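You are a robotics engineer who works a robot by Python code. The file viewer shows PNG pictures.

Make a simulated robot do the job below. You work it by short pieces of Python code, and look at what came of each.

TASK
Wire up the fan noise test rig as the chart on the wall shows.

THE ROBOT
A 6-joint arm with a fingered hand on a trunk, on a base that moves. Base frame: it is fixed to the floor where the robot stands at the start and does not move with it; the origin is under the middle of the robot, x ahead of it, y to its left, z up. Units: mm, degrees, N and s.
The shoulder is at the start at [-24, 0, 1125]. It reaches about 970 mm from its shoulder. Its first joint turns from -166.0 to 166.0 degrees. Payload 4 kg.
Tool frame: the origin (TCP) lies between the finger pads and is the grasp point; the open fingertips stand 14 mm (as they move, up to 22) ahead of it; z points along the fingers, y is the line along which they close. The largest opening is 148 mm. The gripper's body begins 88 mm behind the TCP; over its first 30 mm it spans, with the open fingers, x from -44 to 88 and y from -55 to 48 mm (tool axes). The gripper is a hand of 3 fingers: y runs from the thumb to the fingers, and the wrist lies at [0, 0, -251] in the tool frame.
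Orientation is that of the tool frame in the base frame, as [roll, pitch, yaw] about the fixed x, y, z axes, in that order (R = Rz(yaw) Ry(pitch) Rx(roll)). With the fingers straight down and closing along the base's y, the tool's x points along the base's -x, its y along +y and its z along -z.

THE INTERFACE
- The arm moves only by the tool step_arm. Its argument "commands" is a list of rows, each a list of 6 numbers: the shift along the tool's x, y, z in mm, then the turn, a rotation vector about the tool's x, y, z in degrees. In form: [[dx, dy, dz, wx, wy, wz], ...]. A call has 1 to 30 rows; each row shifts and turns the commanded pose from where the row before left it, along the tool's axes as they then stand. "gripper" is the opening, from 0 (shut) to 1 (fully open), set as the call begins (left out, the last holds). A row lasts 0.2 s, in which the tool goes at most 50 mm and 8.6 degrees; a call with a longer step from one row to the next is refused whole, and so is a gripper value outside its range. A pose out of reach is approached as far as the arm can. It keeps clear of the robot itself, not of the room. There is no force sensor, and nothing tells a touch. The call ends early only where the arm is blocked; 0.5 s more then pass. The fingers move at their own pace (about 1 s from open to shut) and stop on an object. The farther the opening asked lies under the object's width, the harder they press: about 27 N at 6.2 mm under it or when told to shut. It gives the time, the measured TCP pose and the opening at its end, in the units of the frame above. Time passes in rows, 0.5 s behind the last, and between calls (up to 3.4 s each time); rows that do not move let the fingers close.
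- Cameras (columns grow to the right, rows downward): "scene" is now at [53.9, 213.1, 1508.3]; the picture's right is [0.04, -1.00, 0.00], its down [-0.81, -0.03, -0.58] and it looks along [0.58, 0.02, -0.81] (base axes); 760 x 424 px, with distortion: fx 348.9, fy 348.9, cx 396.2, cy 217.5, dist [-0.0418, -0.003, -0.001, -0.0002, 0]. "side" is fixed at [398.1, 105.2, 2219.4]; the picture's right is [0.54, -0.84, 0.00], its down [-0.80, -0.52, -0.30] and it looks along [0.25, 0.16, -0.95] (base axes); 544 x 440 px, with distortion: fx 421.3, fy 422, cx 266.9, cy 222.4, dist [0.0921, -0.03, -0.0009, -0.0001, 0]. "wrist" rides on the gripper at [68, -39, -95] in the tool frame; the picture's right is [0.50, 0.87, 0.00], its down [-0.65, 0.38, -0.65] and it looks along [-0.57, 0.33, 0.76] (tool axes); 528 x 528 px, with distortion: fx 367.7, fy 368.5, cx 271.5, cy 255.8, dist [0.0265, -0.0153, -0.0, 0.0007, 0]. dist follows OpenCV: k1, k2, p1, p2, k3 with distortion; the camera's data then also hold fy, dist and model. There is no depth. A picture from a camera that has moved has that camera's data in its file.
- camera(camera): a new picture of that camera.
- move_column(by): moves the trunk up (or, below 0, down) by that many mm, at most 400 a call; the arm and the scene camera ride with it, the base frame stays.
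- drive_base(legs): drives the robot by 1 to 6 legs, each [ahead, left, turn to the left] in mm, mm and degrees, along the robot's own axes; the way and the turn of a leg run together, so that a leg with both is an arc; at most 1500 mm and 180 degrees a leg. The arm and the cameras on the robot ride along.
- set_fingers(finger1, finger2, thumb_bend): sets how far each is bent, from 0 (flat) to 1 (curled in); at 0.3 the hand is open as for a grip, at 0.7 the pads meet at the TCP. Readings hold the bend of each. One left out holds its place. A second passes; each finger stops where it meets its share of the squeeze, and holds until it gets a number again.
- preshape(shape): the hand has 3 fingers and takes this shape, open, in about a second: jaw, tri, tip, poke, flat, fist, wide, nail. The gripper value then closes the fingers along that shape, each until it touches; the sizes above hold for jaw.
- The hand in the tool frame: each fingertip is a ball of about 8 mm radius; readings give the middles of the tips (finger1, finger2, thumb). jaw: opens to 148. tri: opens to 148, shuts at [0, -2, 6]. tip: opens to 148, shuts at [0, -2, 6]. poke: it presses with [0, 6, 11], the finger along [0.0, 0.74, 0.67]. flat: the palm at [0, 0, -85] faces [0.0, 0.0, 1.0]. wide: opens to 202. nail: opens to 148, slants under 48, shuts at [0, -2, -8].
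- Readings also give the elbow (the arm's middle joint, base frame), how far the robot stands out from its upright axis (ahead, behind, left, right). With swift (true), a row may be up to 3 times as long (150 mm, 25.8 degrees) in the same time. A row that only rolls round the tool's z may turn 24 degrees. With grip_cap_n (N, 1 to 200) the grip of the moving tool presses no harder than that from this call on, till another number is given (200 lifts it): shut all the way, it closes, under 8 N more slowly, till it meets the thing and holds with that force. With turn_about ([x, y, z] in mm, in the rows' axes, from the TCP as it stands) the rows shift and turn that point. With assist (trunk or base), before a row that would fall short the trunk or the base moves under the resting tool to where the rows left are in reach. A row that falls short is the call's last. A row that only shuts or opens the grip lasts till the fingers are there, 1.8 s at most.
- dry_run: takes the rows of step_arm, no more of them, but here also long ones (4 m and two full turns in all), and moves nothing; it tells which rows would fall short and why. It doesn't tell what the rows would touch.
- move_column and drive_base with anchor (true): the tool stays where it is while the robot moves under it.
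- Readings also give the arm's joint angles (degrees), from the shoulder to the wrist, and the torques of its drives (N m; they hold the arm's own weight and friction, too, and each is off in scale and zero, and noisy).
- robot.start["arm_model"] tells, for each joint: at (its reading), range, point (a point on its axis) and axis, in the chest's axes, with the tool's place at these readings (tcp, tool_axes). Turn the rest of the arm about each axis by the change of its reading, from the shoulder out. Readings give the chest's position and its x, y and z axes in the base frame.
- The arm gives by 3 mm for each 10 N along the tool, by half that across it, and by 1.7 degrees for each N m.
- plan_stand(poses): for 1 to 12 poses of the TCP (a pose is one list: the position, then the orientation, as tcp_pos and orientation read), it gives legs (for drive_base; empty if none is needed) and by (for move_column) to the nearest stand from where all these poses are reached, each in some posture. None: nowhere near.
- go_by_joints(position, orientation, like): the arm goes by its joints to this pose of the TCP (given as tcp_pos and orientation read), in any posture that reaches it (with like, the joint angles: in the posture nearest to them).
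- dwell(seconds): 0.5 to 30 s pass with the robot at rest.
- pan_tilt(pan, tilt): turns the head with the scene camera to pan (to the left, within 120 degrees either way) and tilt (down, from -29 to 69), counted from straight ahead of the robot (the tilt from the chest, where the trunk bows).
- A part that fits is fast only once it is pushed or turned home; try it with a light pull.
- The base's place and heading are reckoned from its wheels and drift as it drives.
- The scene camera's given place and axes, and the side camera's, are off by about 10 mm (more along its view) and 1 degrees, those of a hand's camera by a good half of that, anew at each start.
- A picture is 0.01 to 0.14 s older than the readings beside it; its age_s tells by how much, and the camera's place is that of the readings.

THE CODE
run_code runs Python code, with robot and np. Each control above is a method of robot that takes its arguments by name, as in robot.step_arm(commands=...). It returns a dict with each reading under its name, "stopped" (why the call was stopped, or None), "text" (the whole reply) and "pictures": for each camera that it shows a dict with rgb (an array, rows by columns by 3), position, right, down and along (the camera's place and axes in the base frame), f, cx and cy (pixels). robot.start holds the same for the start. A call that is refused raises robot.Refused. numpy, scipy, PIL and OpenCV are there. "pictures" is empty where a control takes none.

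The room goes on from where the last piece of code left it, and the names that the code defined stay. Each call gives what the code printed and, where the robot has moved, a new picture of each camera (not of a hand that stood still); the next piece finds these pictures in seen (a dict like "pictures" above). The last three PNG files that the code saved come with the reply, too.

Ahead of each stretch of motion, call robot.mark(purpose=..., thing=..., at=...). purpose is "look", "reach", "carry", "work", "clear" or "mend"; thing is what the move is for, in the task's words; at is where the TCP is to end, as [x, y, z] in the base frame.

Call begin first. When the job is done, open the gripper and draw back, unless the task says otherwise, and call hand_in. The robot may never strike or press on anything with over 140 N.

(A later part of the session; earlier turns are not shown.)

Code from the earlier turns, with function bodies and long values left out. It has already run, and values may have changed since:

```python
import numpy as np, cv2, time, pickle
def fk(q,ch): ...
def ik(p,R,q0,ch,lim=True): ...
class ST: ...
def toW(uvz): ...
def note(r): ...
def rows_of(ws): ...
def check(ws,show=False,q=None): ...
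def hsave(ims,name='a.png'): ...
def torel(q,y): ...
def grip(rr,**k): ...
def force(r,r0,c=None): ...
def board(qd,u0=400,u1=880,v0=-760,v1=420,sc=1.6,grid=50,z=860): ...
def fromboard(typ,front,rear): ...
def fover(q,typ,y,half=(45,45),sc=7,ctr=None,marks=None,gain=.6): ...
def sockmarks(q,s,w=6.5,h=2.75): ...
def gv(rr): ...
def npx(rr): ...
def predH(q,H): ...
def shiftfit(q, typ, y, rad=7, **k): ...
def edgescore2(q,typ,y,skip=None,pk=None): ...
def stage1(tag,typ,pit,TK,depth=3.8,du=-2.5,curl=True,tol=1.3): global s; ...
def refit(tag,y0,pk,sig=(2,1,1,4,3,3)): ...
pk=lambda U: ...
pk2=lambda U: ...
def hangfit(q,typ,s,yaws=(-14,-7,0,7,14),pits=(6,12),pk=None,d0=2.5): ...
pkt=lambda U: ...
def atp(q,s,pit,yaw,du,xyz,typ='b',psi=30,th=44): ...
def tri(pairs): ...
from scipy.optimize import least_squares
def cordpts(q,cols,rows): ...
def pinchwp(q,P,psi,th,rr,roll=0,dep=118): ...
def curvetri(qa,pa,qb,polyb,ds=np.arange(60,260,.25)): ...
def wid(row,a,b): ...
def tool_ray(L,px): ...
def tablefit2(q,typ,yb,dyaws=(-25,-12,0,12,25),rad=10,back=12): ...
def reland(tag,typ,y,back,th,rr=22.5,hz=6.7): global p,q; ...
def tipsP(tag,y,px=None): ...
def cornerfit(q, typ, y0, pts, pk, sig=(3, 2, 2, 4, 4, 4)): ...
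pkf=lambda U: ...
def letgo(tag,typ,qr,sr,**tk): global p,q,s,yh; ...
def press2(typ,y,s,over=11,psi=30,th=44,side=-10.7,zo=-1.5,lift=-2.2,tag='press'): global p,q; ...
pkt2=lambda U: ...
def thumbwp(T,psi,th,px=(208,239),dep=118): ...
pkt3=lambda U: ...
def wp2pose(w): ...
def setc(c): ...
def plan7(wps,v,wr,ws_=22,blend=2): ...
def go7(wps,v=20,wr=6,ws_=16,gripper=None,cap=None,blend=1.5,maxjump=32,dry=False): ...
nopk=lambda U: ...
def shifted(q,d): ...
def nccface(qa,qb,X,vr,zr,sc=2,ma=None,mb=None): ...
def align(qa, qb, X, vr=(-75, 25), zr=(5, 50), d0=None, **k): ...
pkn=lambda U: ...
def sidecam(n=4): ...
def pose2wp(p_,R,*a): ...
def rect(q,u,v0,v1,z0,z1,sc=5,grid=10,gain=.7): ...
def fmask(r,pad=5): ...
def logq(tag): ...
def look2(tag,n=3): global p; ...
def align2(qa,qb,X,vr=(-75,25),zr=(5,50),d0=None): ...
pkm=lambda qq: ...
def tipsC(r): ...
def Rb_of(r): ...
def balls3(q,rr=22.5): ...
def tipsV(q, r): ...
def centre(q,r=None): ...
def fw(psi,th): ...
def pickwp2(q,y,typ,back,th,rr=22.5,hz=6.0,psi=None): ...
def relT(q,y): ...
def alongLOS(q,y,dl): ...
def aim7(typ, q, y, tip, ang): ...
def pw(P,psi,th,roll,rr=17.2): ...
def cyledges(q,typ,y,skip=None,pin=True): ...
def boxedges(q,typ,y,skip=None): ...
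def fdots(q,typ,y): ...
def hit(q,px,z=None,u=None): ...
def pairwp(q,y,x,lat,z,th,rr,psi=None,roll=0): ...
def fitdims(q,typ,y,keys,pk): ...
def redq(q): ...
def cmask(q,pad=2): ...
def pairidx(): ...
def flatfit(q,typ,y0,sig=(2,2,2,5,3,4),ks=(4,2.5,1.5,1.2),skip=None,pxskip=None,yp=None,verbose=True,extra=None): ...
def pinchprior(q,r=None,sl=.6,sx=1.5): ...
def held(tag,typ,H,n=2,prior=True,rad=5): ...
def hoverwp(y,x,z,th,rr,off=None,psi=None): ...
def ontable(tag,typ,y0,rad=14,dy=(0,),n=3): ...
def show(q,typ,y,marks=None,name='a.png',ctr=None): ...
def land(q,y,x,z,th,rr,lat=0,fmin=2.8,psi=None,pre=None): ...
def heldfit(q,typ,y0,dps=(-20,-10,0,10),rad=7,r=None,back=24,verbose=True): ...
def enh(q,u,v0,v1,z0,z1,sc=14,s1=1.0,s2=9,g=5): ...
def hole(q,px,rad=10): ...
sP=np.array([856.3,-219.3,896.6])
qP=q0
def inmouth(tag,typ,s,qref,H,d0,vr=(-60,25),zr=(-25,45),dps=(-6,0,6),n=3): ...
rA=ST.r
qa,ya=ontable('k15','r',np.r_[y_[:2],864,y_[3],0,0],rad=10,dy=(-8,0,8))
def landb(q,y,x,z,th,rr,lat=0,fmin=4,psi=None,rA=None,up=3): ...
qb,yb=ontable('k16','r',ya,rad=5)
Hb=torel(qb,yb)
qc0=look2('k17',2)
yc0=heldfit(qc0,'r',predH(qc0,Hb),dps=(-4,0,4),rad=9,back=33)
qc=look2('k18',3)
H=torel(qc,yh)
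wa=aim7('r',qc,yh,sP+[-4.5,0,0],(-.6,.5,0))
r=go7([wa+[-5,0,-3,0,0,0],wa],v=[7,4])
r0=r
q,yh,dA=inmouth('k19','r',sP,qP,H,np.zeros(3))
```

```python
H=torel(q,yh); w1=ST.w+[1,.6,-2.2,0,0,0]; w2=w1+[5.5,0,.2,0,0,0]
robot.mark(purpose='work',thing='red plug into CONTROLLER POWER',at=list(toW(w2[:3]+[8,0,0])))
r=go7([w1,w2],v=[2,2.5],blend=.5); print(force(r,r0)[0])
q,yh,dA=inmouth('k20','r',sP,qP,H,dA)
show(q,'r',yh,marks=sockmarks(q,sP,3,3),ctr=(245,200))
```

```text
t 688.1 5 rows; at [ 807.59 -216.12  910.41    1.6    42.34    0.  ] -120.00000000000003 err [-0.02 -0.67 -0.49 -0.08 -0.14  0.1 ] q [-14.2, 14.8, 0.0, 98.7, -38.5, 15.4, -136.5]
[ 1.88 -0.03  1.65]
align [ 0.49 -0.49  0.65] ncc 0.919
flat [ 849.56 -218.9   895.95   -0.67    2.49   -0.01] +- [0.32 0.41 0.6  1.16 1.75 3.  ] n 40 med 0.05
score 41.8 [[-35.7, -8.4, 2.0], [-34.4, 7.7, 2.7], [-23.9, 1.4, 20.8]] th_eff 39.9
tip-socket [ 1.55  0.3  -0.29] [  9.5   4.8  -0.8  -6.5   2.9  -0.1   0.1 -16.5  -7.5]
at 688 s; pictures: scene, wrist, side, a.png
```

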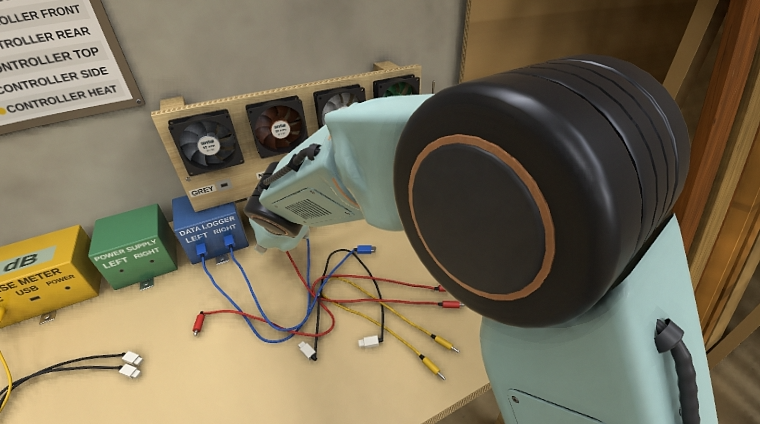

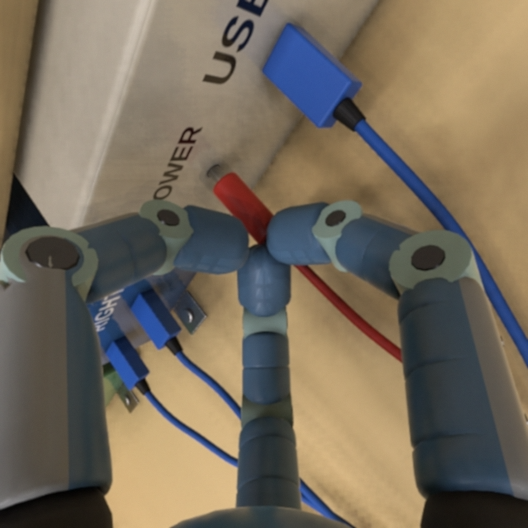

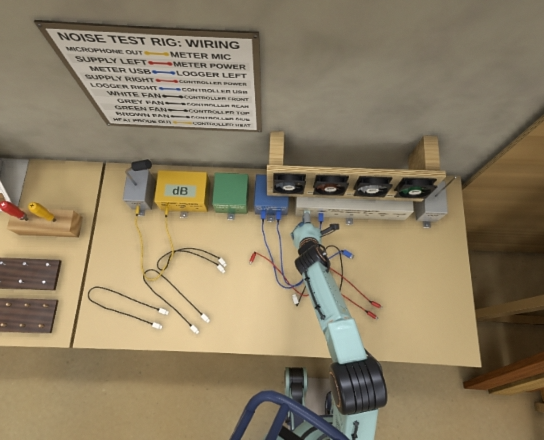

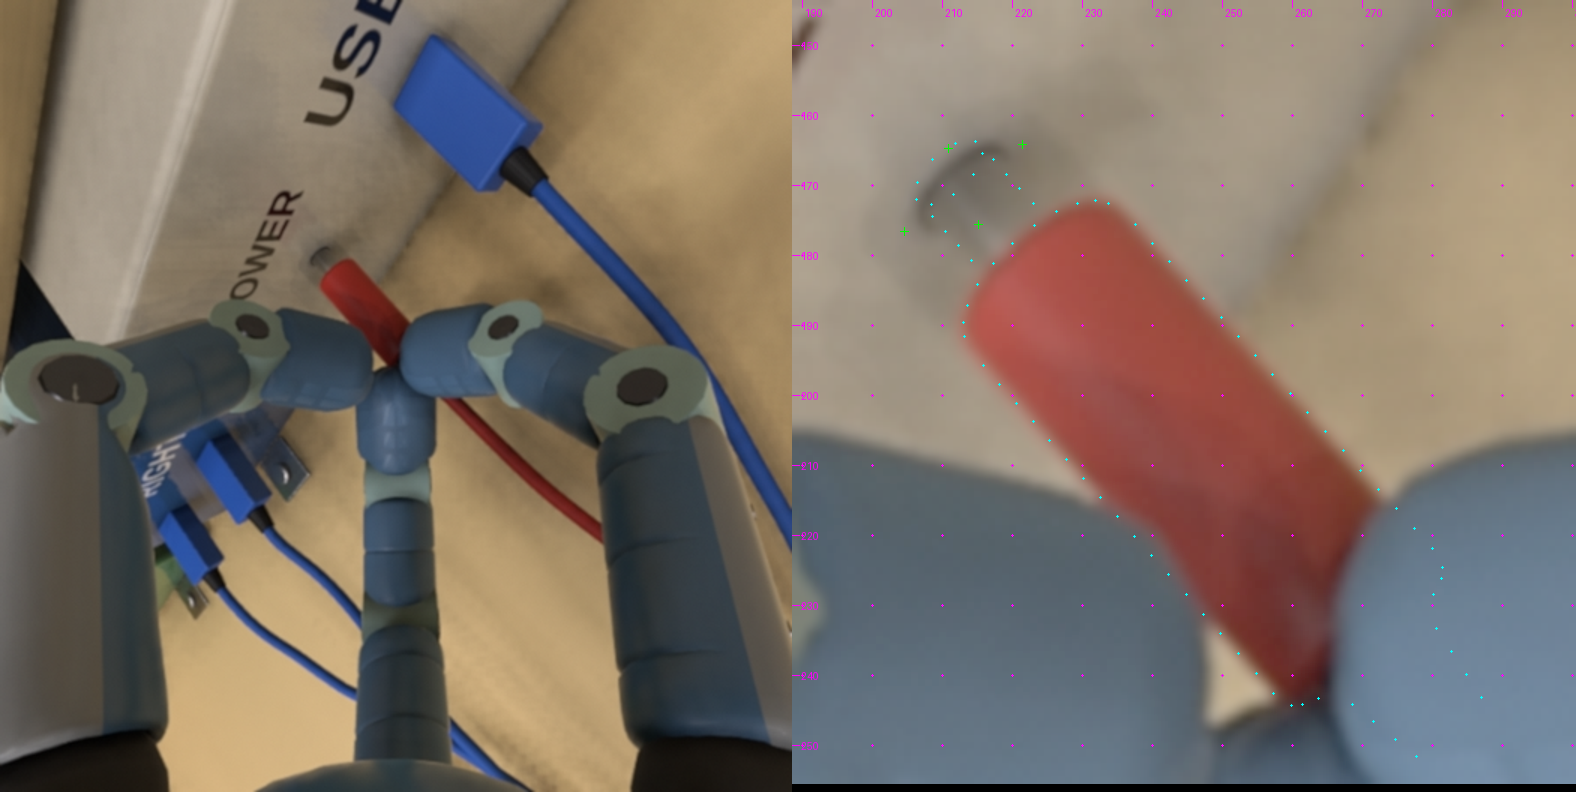

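```python
H=torel(q,yh)
r=go7([ST.w+[7,0,.8,0,0,0]],v=2.5); print(force(r,r0)[0])
q,yh,dA=inmouth('k21','r',sP,qP,H,dA)
show(q,'r',yh,marks=sockmarks(q,sP,3,3),ctr=(245,205))
```

```text
t 689.1 4 rows; at [ 814.59 -216.12  911.21    1.6    42.34    0.  ] -120.00000000000003 err [-3.38 -1.19  1.01 -0.08 -0.14 -0.1 ] q [-14.1, 15.4, 0.0, 97.4, -36.4, 16.1, -138.6]
[8.37 0.66 1.76]
align [ 0.78 -1.21 -0.3 ] ncc 0.903
flat [ 851.79 -219.24  896.63   -2.67    4.37   -0.09] +- [0.44 0.58 0.87 1.32 1.96 3.  ] n 46 med 0.03
score 43.7 [[-34.1, -8.5, 3.1], [-33.1, 8.1, 3.8], [-21.1, 1.2, 22.8]] th_eff 38.0
tip-socket [ 3.76 -0.33  0.66] [  9.    6.4  -0.4  -7.5   4.3   0.5   0.1 -16.5  -7.5]
at 689 s; pictures: scene, wrist, side, a.png
```

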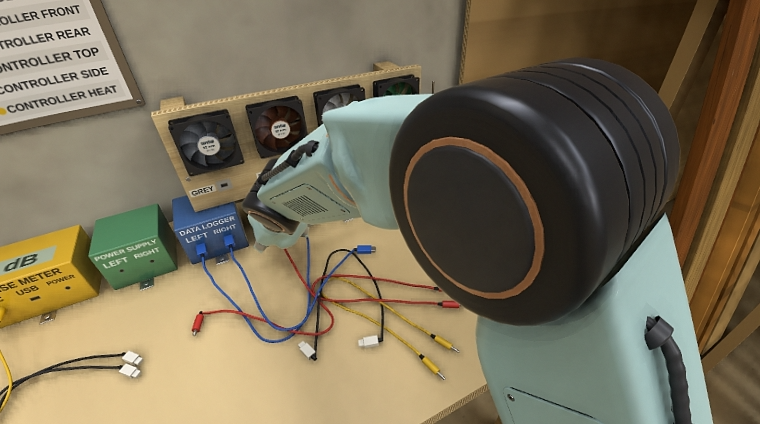

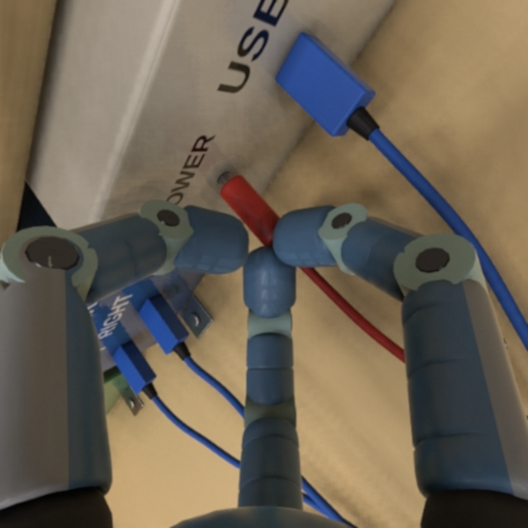

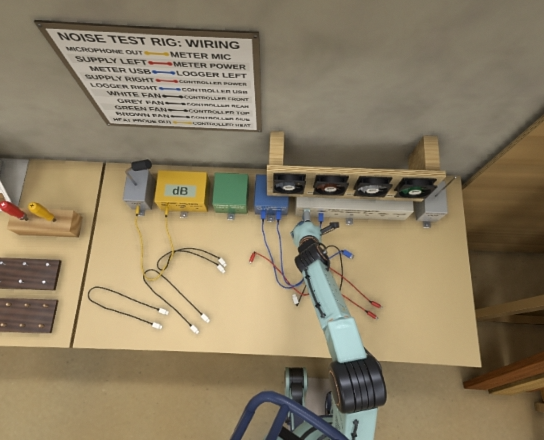

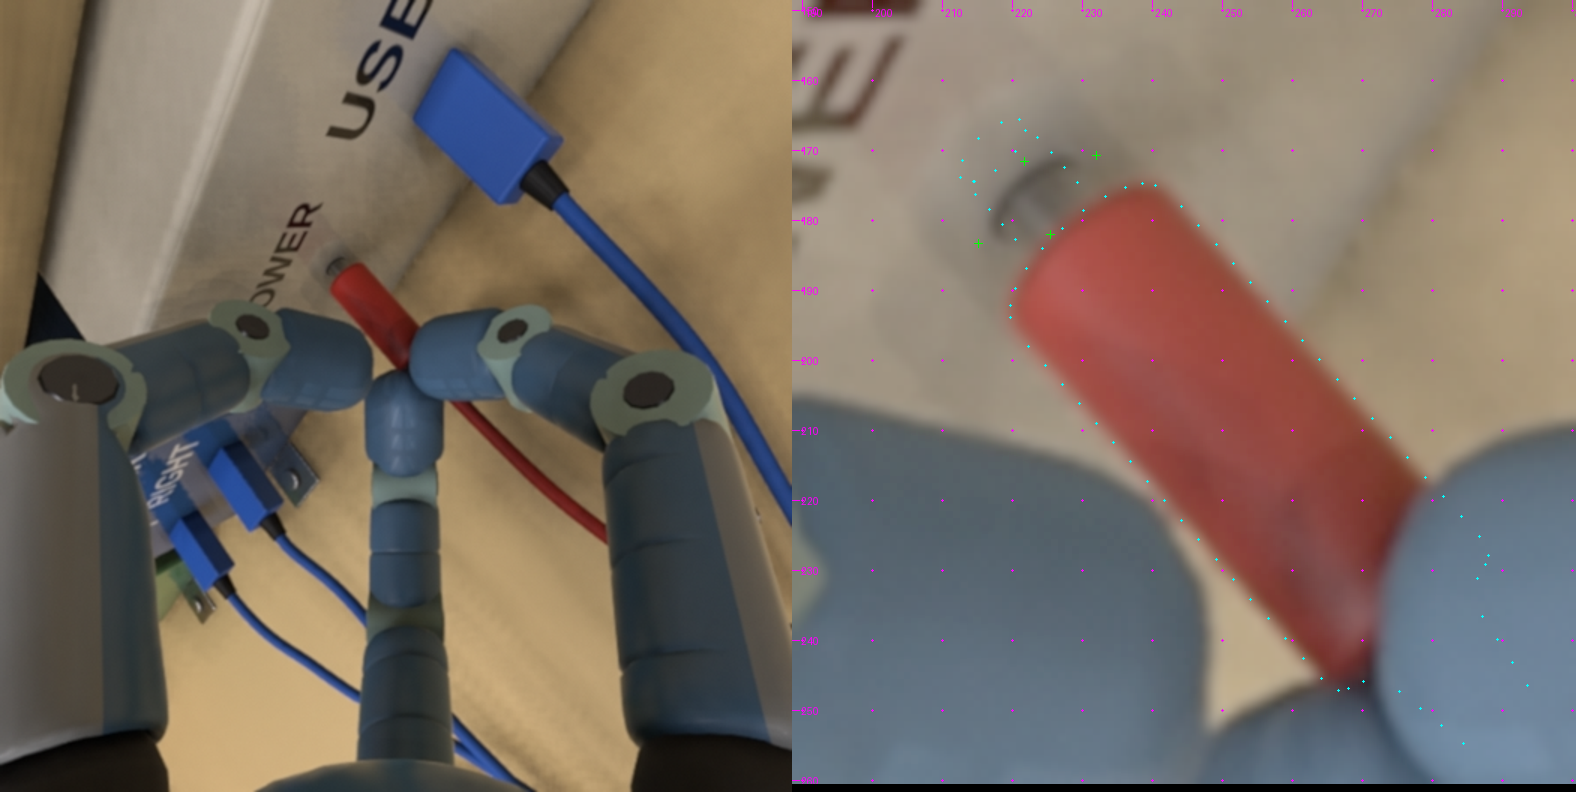

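```python
H=torel(q,yh)
r=go7([ST.w+[6,-.6,.3,0,0,0]],v=2.5); print(force(r,r0)[0])
q,yh,dA=inmouth('k22','r',sP,qP,H,dA)
show(q,'r',yh,marks=sockmarks(q,sP,3,3),ctr=(245,205))
```

```text
t 690.2 4 rows; at [ 820.59 -216.72  911.51    1.6    42.34    0.  ] -120.00000000000003 err [-5.78  0.53 -0.07  0.02 -0.34 -0.1 ] q [-13.8, 16.0, 0.0, 96.2, -34.0, 16.5, -141.3]
[15.65 -1.58  0.23]
align [-0.17 -0.5   0.57] ncc 0.902
flat [ 852.03 -219.54  896.68   -3.16    7.99   -0.11] +- [0.4  0.57 0.85 1.29 1.92 3.  ] n 45 med 0.04
score 44.4 [[-31.5, -8.4, 3.4], [-31.5, 8.4, 3.4], [-16.1, 1.1, 23.6]] th_eff 34.4
tip-socket [ 3.93 -0.69  1.23] [  8.5   8.1   0.1  -8.2   7.1   1.1   0.1 -16.5  -7.5]
at 690 s; pictures: scene, wrist, side, a.png
```

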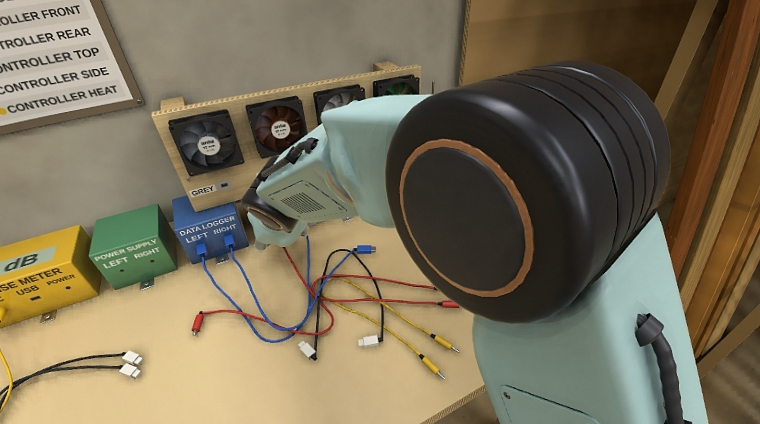

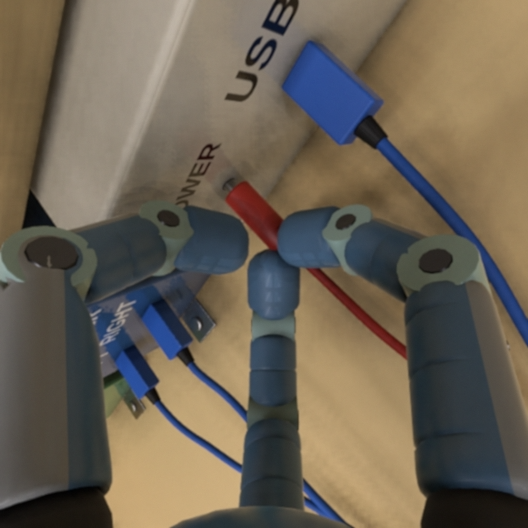

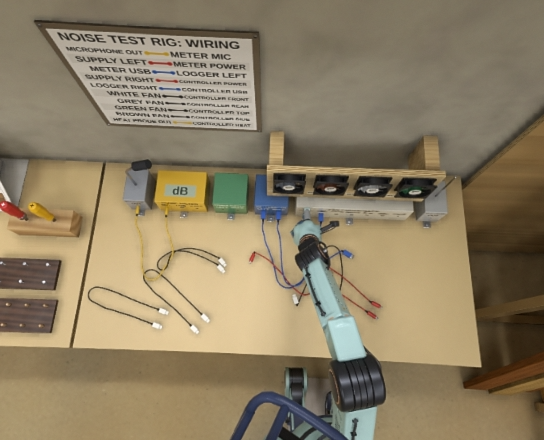

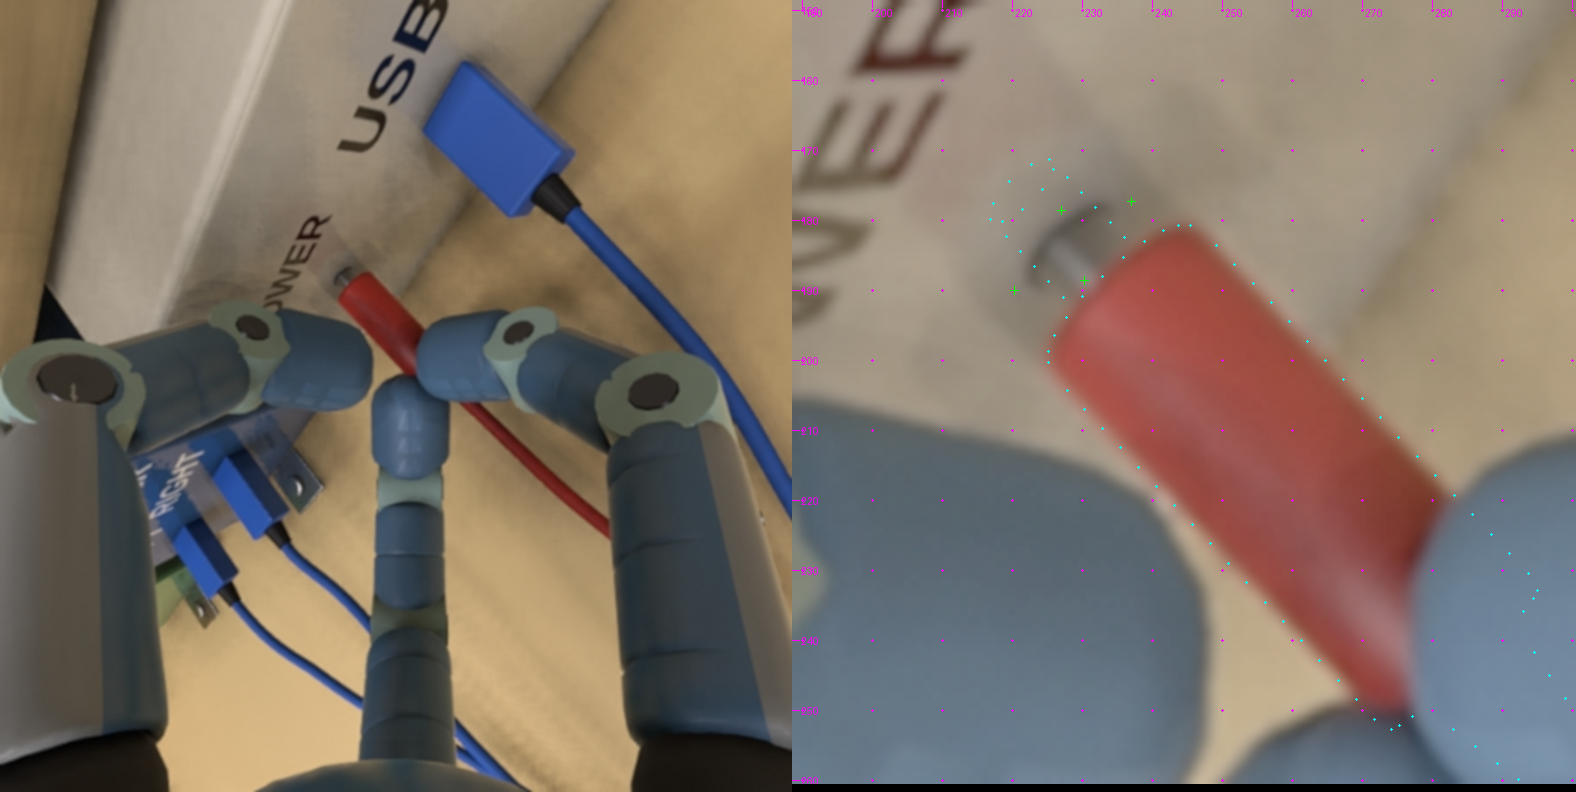

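```python
H=torel(q,yh)
r=go7([ST.w+[0,-1,4.2,0,0,0]],v=1.6); print(force(r,r0)[0])
q,yh,dA=inmouth('k23','r',sP,qP,H,dA,dps=(-10,-5,0))
show(q,'r',yh,marks=sockmarks(q,sP,3,3),ctr=(250,210))
```

```text
t 691.4 4 rows; at [ 820.59 -217.72  915.71    1.6    42.34    0.  ] -120.00000000000003 err [-2.87 -0.8   0.21 -0.08 -0.14  0.  ] q [-13.7, 15.9, 0.0, 95.6, -32.8, 17.0, -142.6]
[10.25 -0.03  0.67]
align [ 0.49 -0.62 -0.63] ncc 0.836
flat [ 856.13 -219.95  897.73   -0.78    1.91   -0.15] +- [0.42 0.6  0.91 1.39 2.09 3.  ] n 41 med 0.02
score 42.3 [[-30.5, -7.9, 4.7], [-31.2, 8.4, 3.9], [-19.1, 0.9, 25.0]] th_eff 40.4
tip-socket [ 8.13 -0.76  1.41] [  8.5   5.6   0.3  -7.8   6.2   1.    0.1 -16.5  -7.5]
at 692 s; pictures: scene, wrist, side, a.png
```

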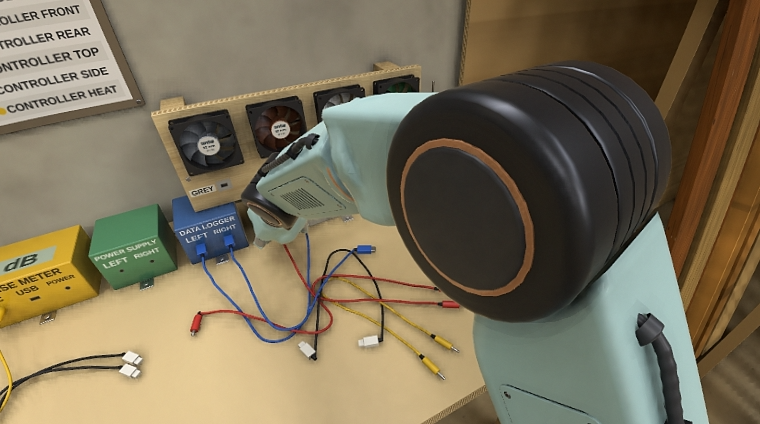

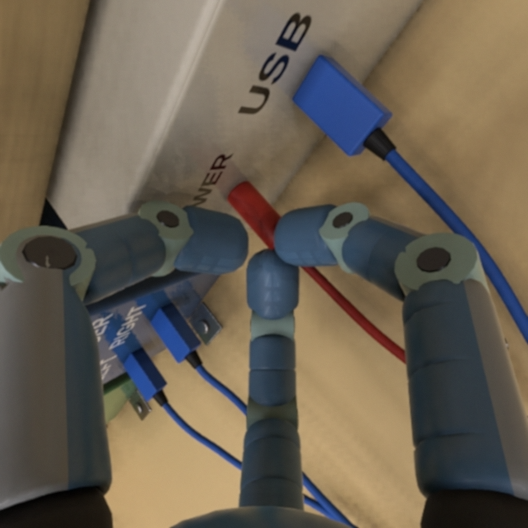

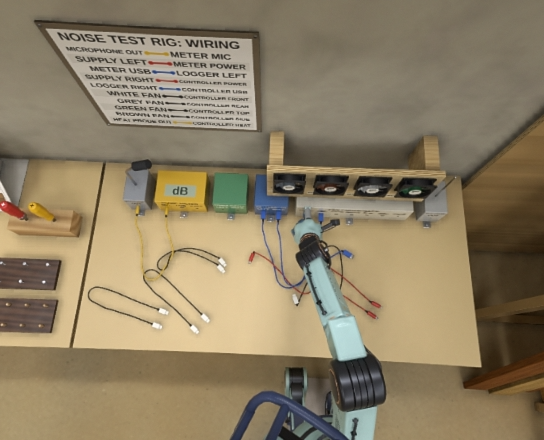

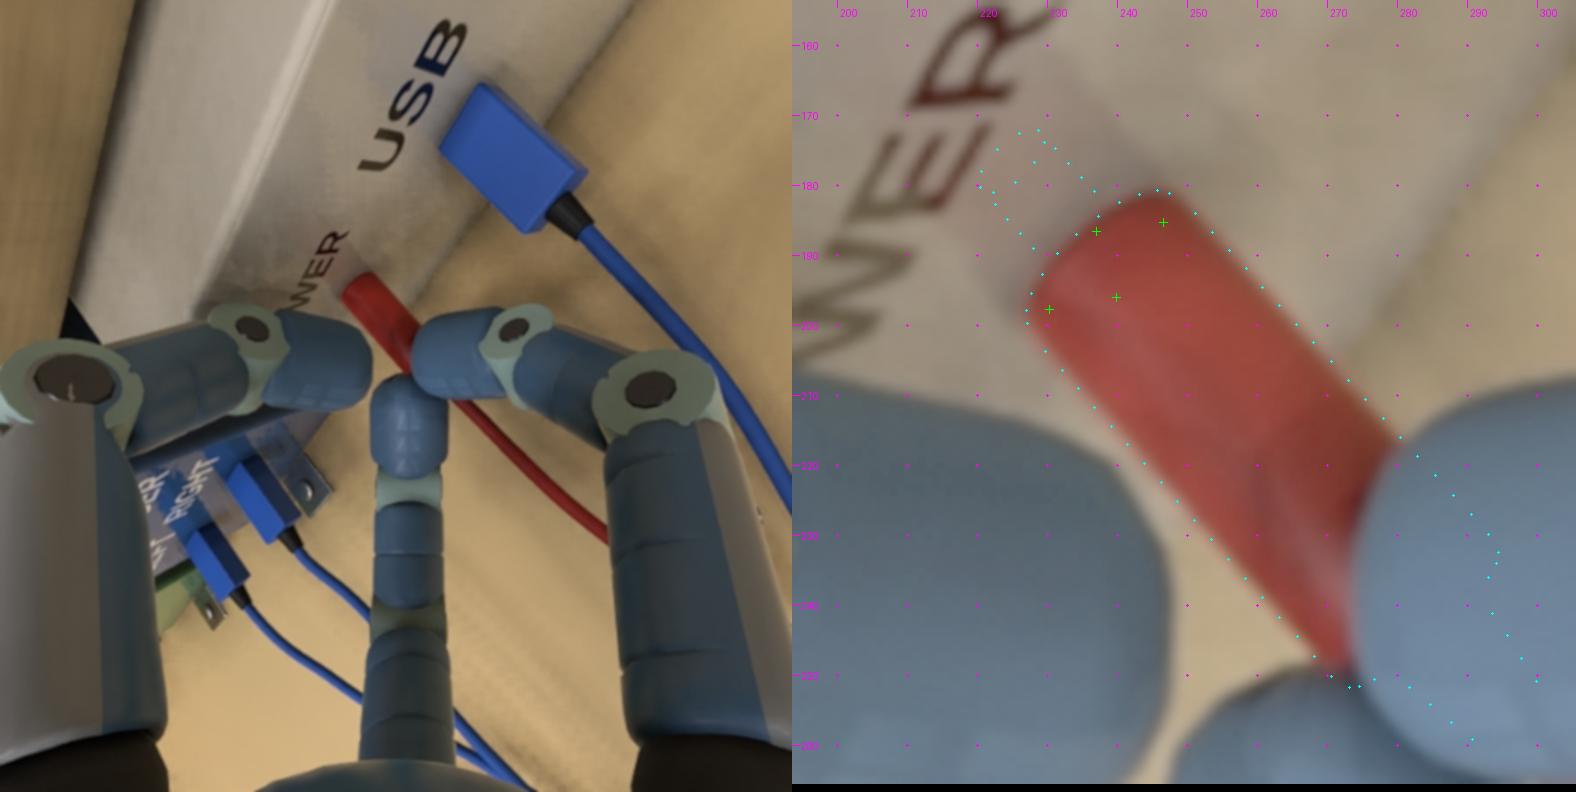

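```python
robot.mark(purpose='clear',thing='red plug in CONTROLLER POWER',at=list(toW(ST.w[:3]+[-20,0,15])))
r=go7([ST.w+[-5,.3,-1.5,0,0,0]],v=5); print(force(r,r0)[0])
r=grip(16.5); print(np.array(r['fingertips']).ravel())
q1=look2('k24',3); q=shifted(q1,align2(qP,q1,sP,vr=(-60,25),zr=(-25,45),d0=dA))
yf=shiftfit(redq(q),'r',np.r_[sP,-.6,0,0],rad=3,sig=(3,1,1,3,3,1),pxskip=cmask(q)); print(yf[:3]-sP)
show(q,'r',yf,marks=sockmarks(q,sP,3,3),ctr=(250,210))
qd=sidecam(6); board(qd,480,880,-480,60,sc=3.2,grid=20).save('b.png')
```

```text
t 692.7 3 rows; at [ 815.59 -217.42  914.21    1.6    42.34    0.  ] -120.00000000000003 err [-0.63 -0.05 -0.2   0.02 -0.04  0.  ] q [-13.8, 15.6, 0.0, 96.5, -34.7, 16.3, -140.6]
[2.15 0.11 1.1 ]
t 693.4 [ -7.21  11.32  -1.    12.03  -0.36  -0.2  -10.39 -18.6   -8.2 ]
[ 11.9   6.2  -1.  -10.6   5.7  -0.2  -0.3 -21.3  -8.2]
align [-0.24 -0.74  0.78] ncc 0.807
flat [ 856.77 -219.07  896.56   -0.37   -0.08   -0.  ] +- [0.29 0.32 0.47 1.29 1.8  1.  ] n 47 med 0.05
[ 0.47  0.23 -0.04]
at 693 s; pictures: scene, wrist, side, a.png, b.png
```

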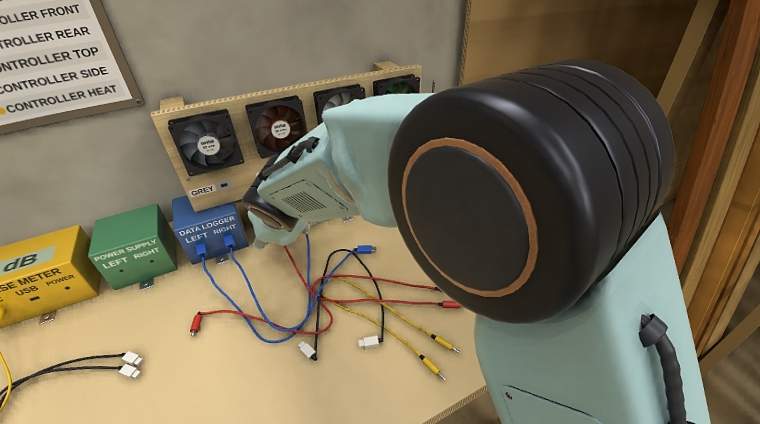

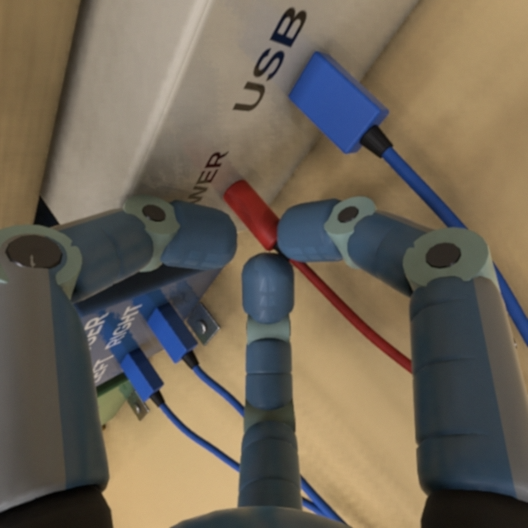

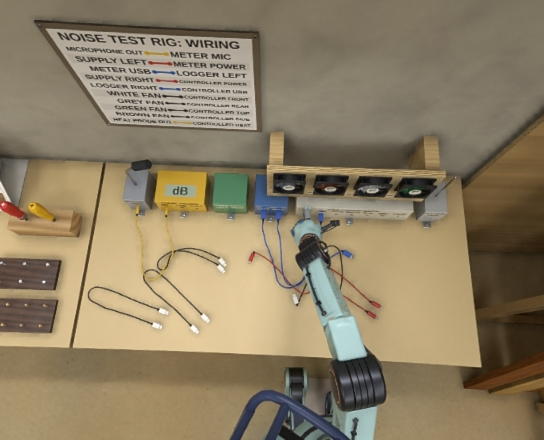

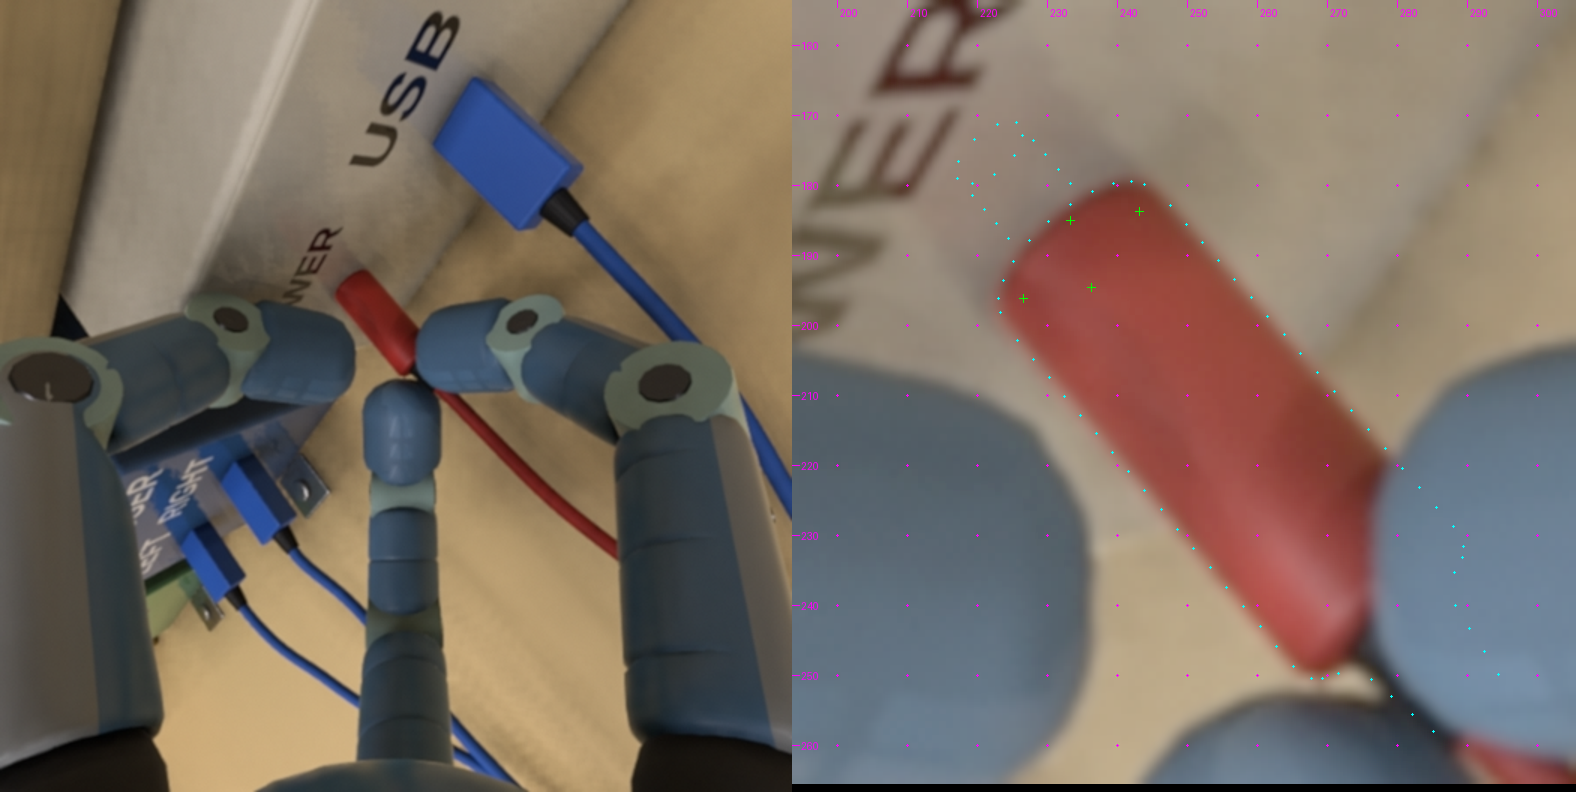

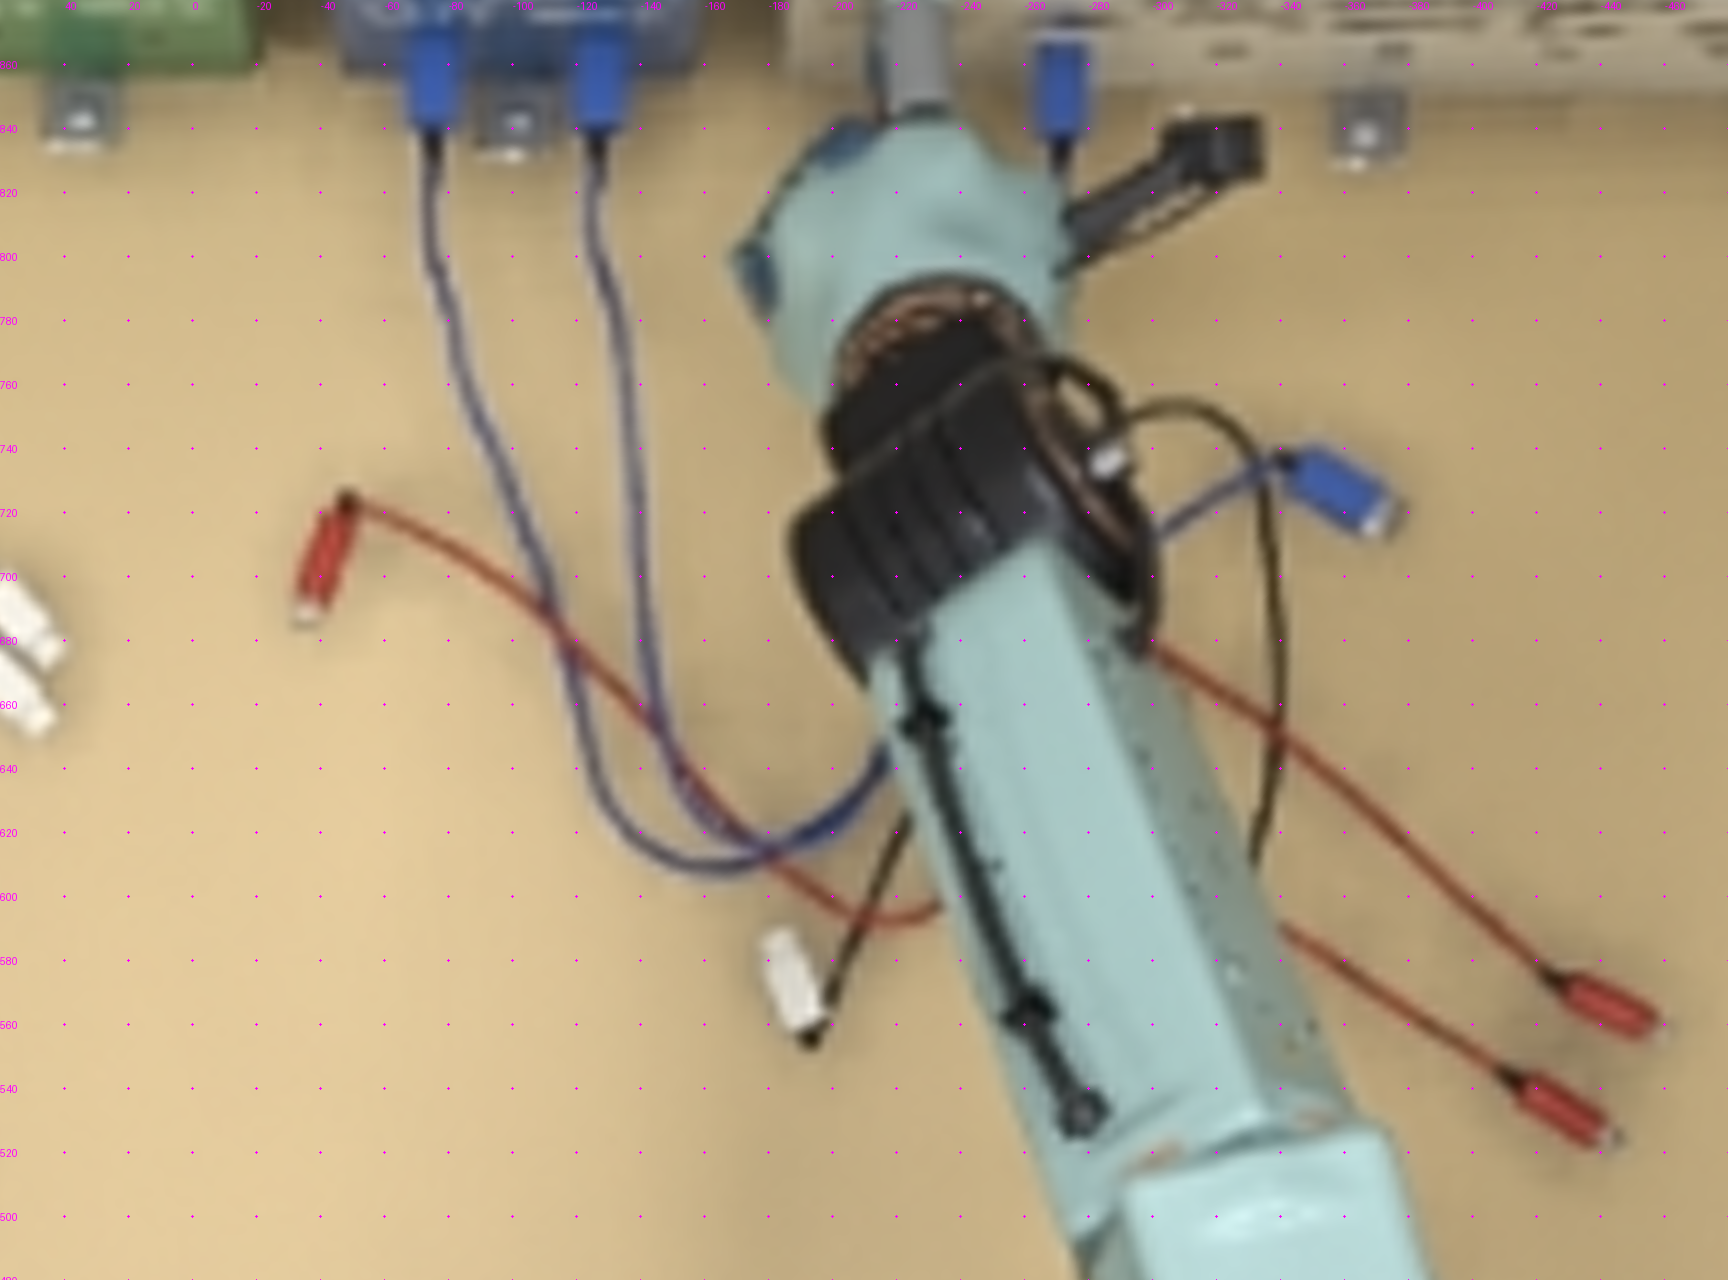

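```python
def chain(wps,q0,n=8,verbose=True):
    W=np.array([np.r_[w,ST.spin] if len(w)==6 else w for w in wps],float); P=np.concatenate([np.linspace(a,b,n,endpoint=False) for a,b in zip(W[:-1],W[1:])]+[W[-1:]])
    p_,R_=wp2pose(P[0]); o=ik(p_,R_,q0,ST.ch); q_=o[0]
    worst,jump,Q=check(P,q=q_)
    if verbose: print('worst %.1f jump %.1f'%(worst,jump),np.round(Q[::n][:,[0,1,3,4,5,6]]).astype(int).tolist())
    return Q
print(ik(*wp2pose(ST.w),ST.q,ST.ch))
wsw=np.array([715,-45,915,80,34,0.])
Q=chain([wsw,[722,-38,877,85,34,0],[725,-25,910,80,42,0],[740,-5,925,55,62,0],[765,8,925,25,64,0],[785,10,918,5,52,0],[803,10,912,0,42,0],[820,10,915,0,42,0]],np.array([-20,25,0,80,-140,-57,-89.]))
Q2=chain([wsw,[722,-38,877,85,34,0],[725,-25,910,70,34,0],[740,-5,925,50,34,0]],np.array([-20,25,0,80,40,57,91.]))
```

```text
(array([ -13.83,   15.59,    0.  ,   96.66,  -35.18,   16.23, -140.13]), np.float64(2.184080365633591e-13))
worst 65.7 jump 86.5 [[-18, 21, 83, -146, -53, -83], [-18, 26, 81, -144, -54, -89], [-17, 23, 84, -134, -51, -93], [-19, 17, 105, -76, -31, -130], [-28, 18, 106, -12, -18, -172], [-39, 24, 91, -81, 30, -86], [-38, 29, 76, -52, 38, -112], [-37, 31, 72, -49, 39, -116]]
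worst 0.0 jump 5.0 [[-18, 21, 83, 34, 53, 97], [-18, 26, 81, 36, 54, 90], [-21, 21, 85, 32, 45, 109], [-27, 19, 86, 16, 34, 142]]
at 693 s; pictures: none, as the robot has not moved
```

```python
def jpath(qa_,qb_,n=10):
    out=[]
    for f_ in np.linspace(0,1,n+1):
        p_,R_=fk(np.array(qa_)*(1-f_)+np.array(qb_)*f_,ST.ch)[:2]; out.append(pose2wp(p_,R_))
    return np.array(out)
def iksol(w,q0): return ik(*wp2pose(np.array(w,float)),np.array(q0,float),ST.ch)
qA=iksol([775,-205,950,-3,42,0],ST.q)[0]; qB=iksol([712,-55,925,80,34,0],[-18,21,0,83,-146,-53,-83])[0]
print(qA,qB); print(np.round(jpath(qA,qB)))
qC=iksol([735,-30,925,80,40,0],qB)[0]; qD=iksol([765,5,925,5,44,0],[-38,29,0,76,-52,38,-112])[0]
print(qC,qD); print(np.round(jpath(qC,qD)))
```

```text
[ -18.47    8.87    0.    101.08  -44.22   23.28 -126.02] [ -16.85   19.75    0.     84.01 -145.94  -54.02  -83.36]
[[ 775. -205.  950.   -3.   42.   -0.]
 [ 806. -185.  973.    4.   50.   -1.]
 [ 826. -158.  994.   12.   56.   -2.]
 [ 836. -128. 1009.   20.   60.   -3.]
 [ 836.  -96. 1016.   29.   62.   -5.]
 [ 827.  -68. 1016.   39.   62.   -6.]
 [ 810.  -45. 1008.   48.   60.   -7.]
 [ 788.  -31.  992.   58.   55.   -7.]
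 [ 763.  -27.  971.   66.   50.   -6.]
 [ 737.  -35.  948.   74.   42.   -4.]
 [ 712.  -55.  925.   80.   34.   -0.]]
[ -16.72   23.65    0.     79.93 -138.58  -53.78  -87.71] [ -39.14   22.02    0.     88.48  -59.43   32.61 -106.44]
[[735. -30. 925.  80.  40.  -0.]
 [758.   3. 943.  74.  47.  -3.]
 [778.  27. 960.  67.  52.  -5.]
 [797.  42. 975.  59.  57.  -5.]
 [812.  50. 985.  51.  60.  -5.]
 [823.  50. 990.  43.  62.  -3.]
 [827.  46. 987.  35.  62.  -2.]
 [825.  37. 979.  27.  60.  -0.]
 [814.  27. 964.  19.  56.   1.]
 [794.  16. 946.  12.  51.   1.]
 [765.   5. 925.   5.  44.  -0.]]
at 693 s; pictures: none, as the robot has not moved
```

```python
def singular(p3,psi0=20,th0=48,q0=None):
    q0=np.array(ST.q if q0 is None else q0,float)
    def f(x):
        qq=np.array([x[0],x[1],0,x[2],-90,0,x[3]]); w=pose2wp(*fk(qq,ST.ch)[:2]); return np.r_[w[:3]-p3,w[5]]
    s=least_squares(f,[q0[0],q0[1],q0[3],-87]); qq=np.array([s.x[0],s.x[1],0,s.x[2],-90,0,s.x[3]]); return pose2wp(*fk(qq,ST.ch)[:2]),qq
S,qS=singular(np.array([750,-140,950.])); print(S,qS)
# sweep start: left finger beside the nose of the plug
yP=fromboard('r',(692,-37),(718,-46)); print(yP)
Bw=np.r_[hoverwp(np.r_[712.5,-55.5,863,80,0,0],0,32,34,24)]; print(Bw)
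dS=np.array([-12,28,0,16,0,0.])
path=[ST.w+[-14,0,6,0,0,0],ST.w+[-30,6,26,0,2,0],S-dS,S+dS,Bw+[4,-12,22,-8,4,0],Bw]
P=plan7(path,[10,18,26,26,26,14],7,16,1.5); worst,jump,Q=check(P); print(worst,jump,len(P)); print(np.round(np.c_[P[:,3:5],Q[:,4:]]))
d=robot.dry_run(commands=rows_of(P)); print(d['text'])
```

```text
[ 750.   -140.    950.     20.09   51.14    0.  ] [-18.69   5.5    0.   111.54 -90.     0.   -95.15]
[691.49 -36.82 863.45 160.91   0.     0.  ]
[715.23 -43.7  906.31  80.    34.     0.  ]
6.491101311561847e-12 23.166269806450345 18
[[   2.   42.  -36.   16. -139.]
 [   2.   42.  -37.   16. -138.]
 [   2.   44.  -42.   16. -133.]
 [   2.   46.  -54.   15. -120.]
 [   3.   49.  -77.   14.  -97.]
 [   8.   51.  -89.   12.  -87.]
 [  15.   51.  -92.    5.  -89.]
 [  21.   51.  -96.   -1.  -90.]
 [  28.   51.  -99.   -8.  -92.]
 [  35.   51. -103.  -14.  -93.]
 [  42.   49. -113.  -21.  -88.]
 [  48.   47. -121.  -27.  -84.]
 [  55.   44. -128.  -33.  -82.]
 [  61.   42. -133.  -38.  -82.]
 [  68.   40. -137.  -44.  -82.]
 [  73.   37. -141.  -48.  -83.]
 [  78.   35. -144.  -51.  -83.]
 [  80.   34. -145.  -52.  -84.]]
every row is in reach
fingertips at the last pose, as now bent (base frame): [[653.0, 330.0, 898.0], [625.0, 320.0, 897.0], [631.0, 345.0, 918.0]]
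at 693 s; pictures: scene, wrist, side
```

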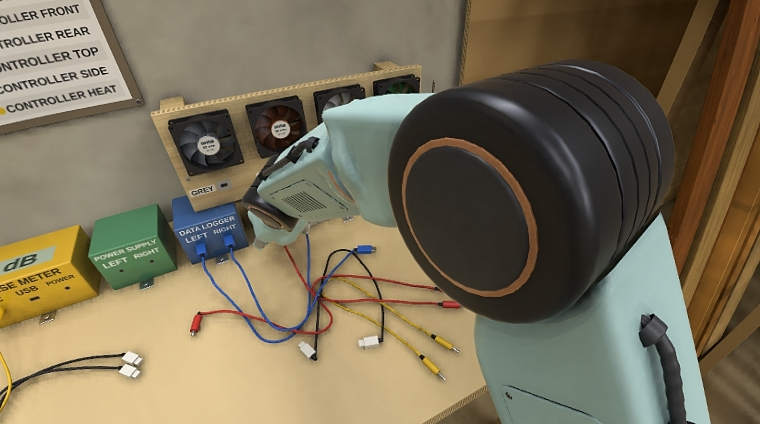

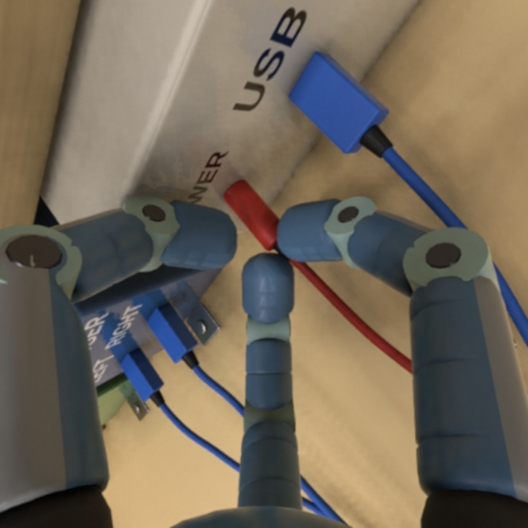

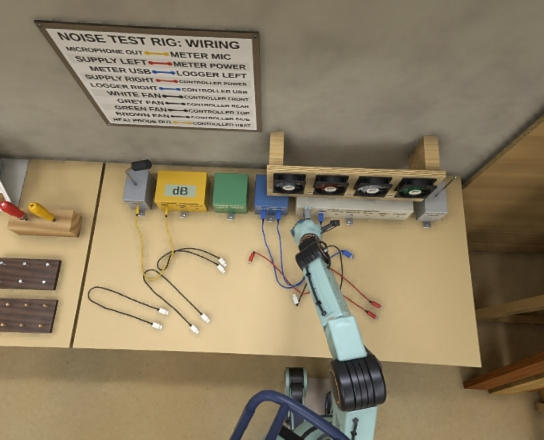

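```python
robot.mark(purpose='reach',thing='red cable, other plug',at=list(toW(Bw[:3])))
r=go7(path,v=[10,18,26,26,26,14],wr=7)
qa,ya=ontable('l0','r',yP,rad=16,dy=(-8,0,8)); show(qa,'r',ya); print(np.array(ST.r['fingertips']).ravel(), centre(qa)-ST.w[:3])
board(qa,660,780,-130,10,sc=7,grid=10,z=861).save('b.png')
```

```text
t 697.5 18 rows; at [715.23 -43.7  906.31  80.    34.     0.  ] -120.00000000000003 err [ 0.65 -1.5   0.52 -0.18  0.    0.  ] q [-17.7, 21.8, 0.0, 83.8, -145.5, -52.0, -83.6]
flat [690.83 -37.6  862.47 159.31   0.02   0.  ] +- [1.11 0.42 1.54 0.9  0.5  1.  ] n 25 med 0.16
tips in plug frame [[-41.2, -3.3, 34.3], [-12.4, 2.9, 31.3], [-23.3, -21.1, 47.8]]
[ 15.2   7.   -8.  -14.3   9.4  -6.    0.8 -17.8  -7.6] [ 1.43  3.04 -5.63]
at 697 s; pictures: scene, wrist, side, a.png, b.png
```

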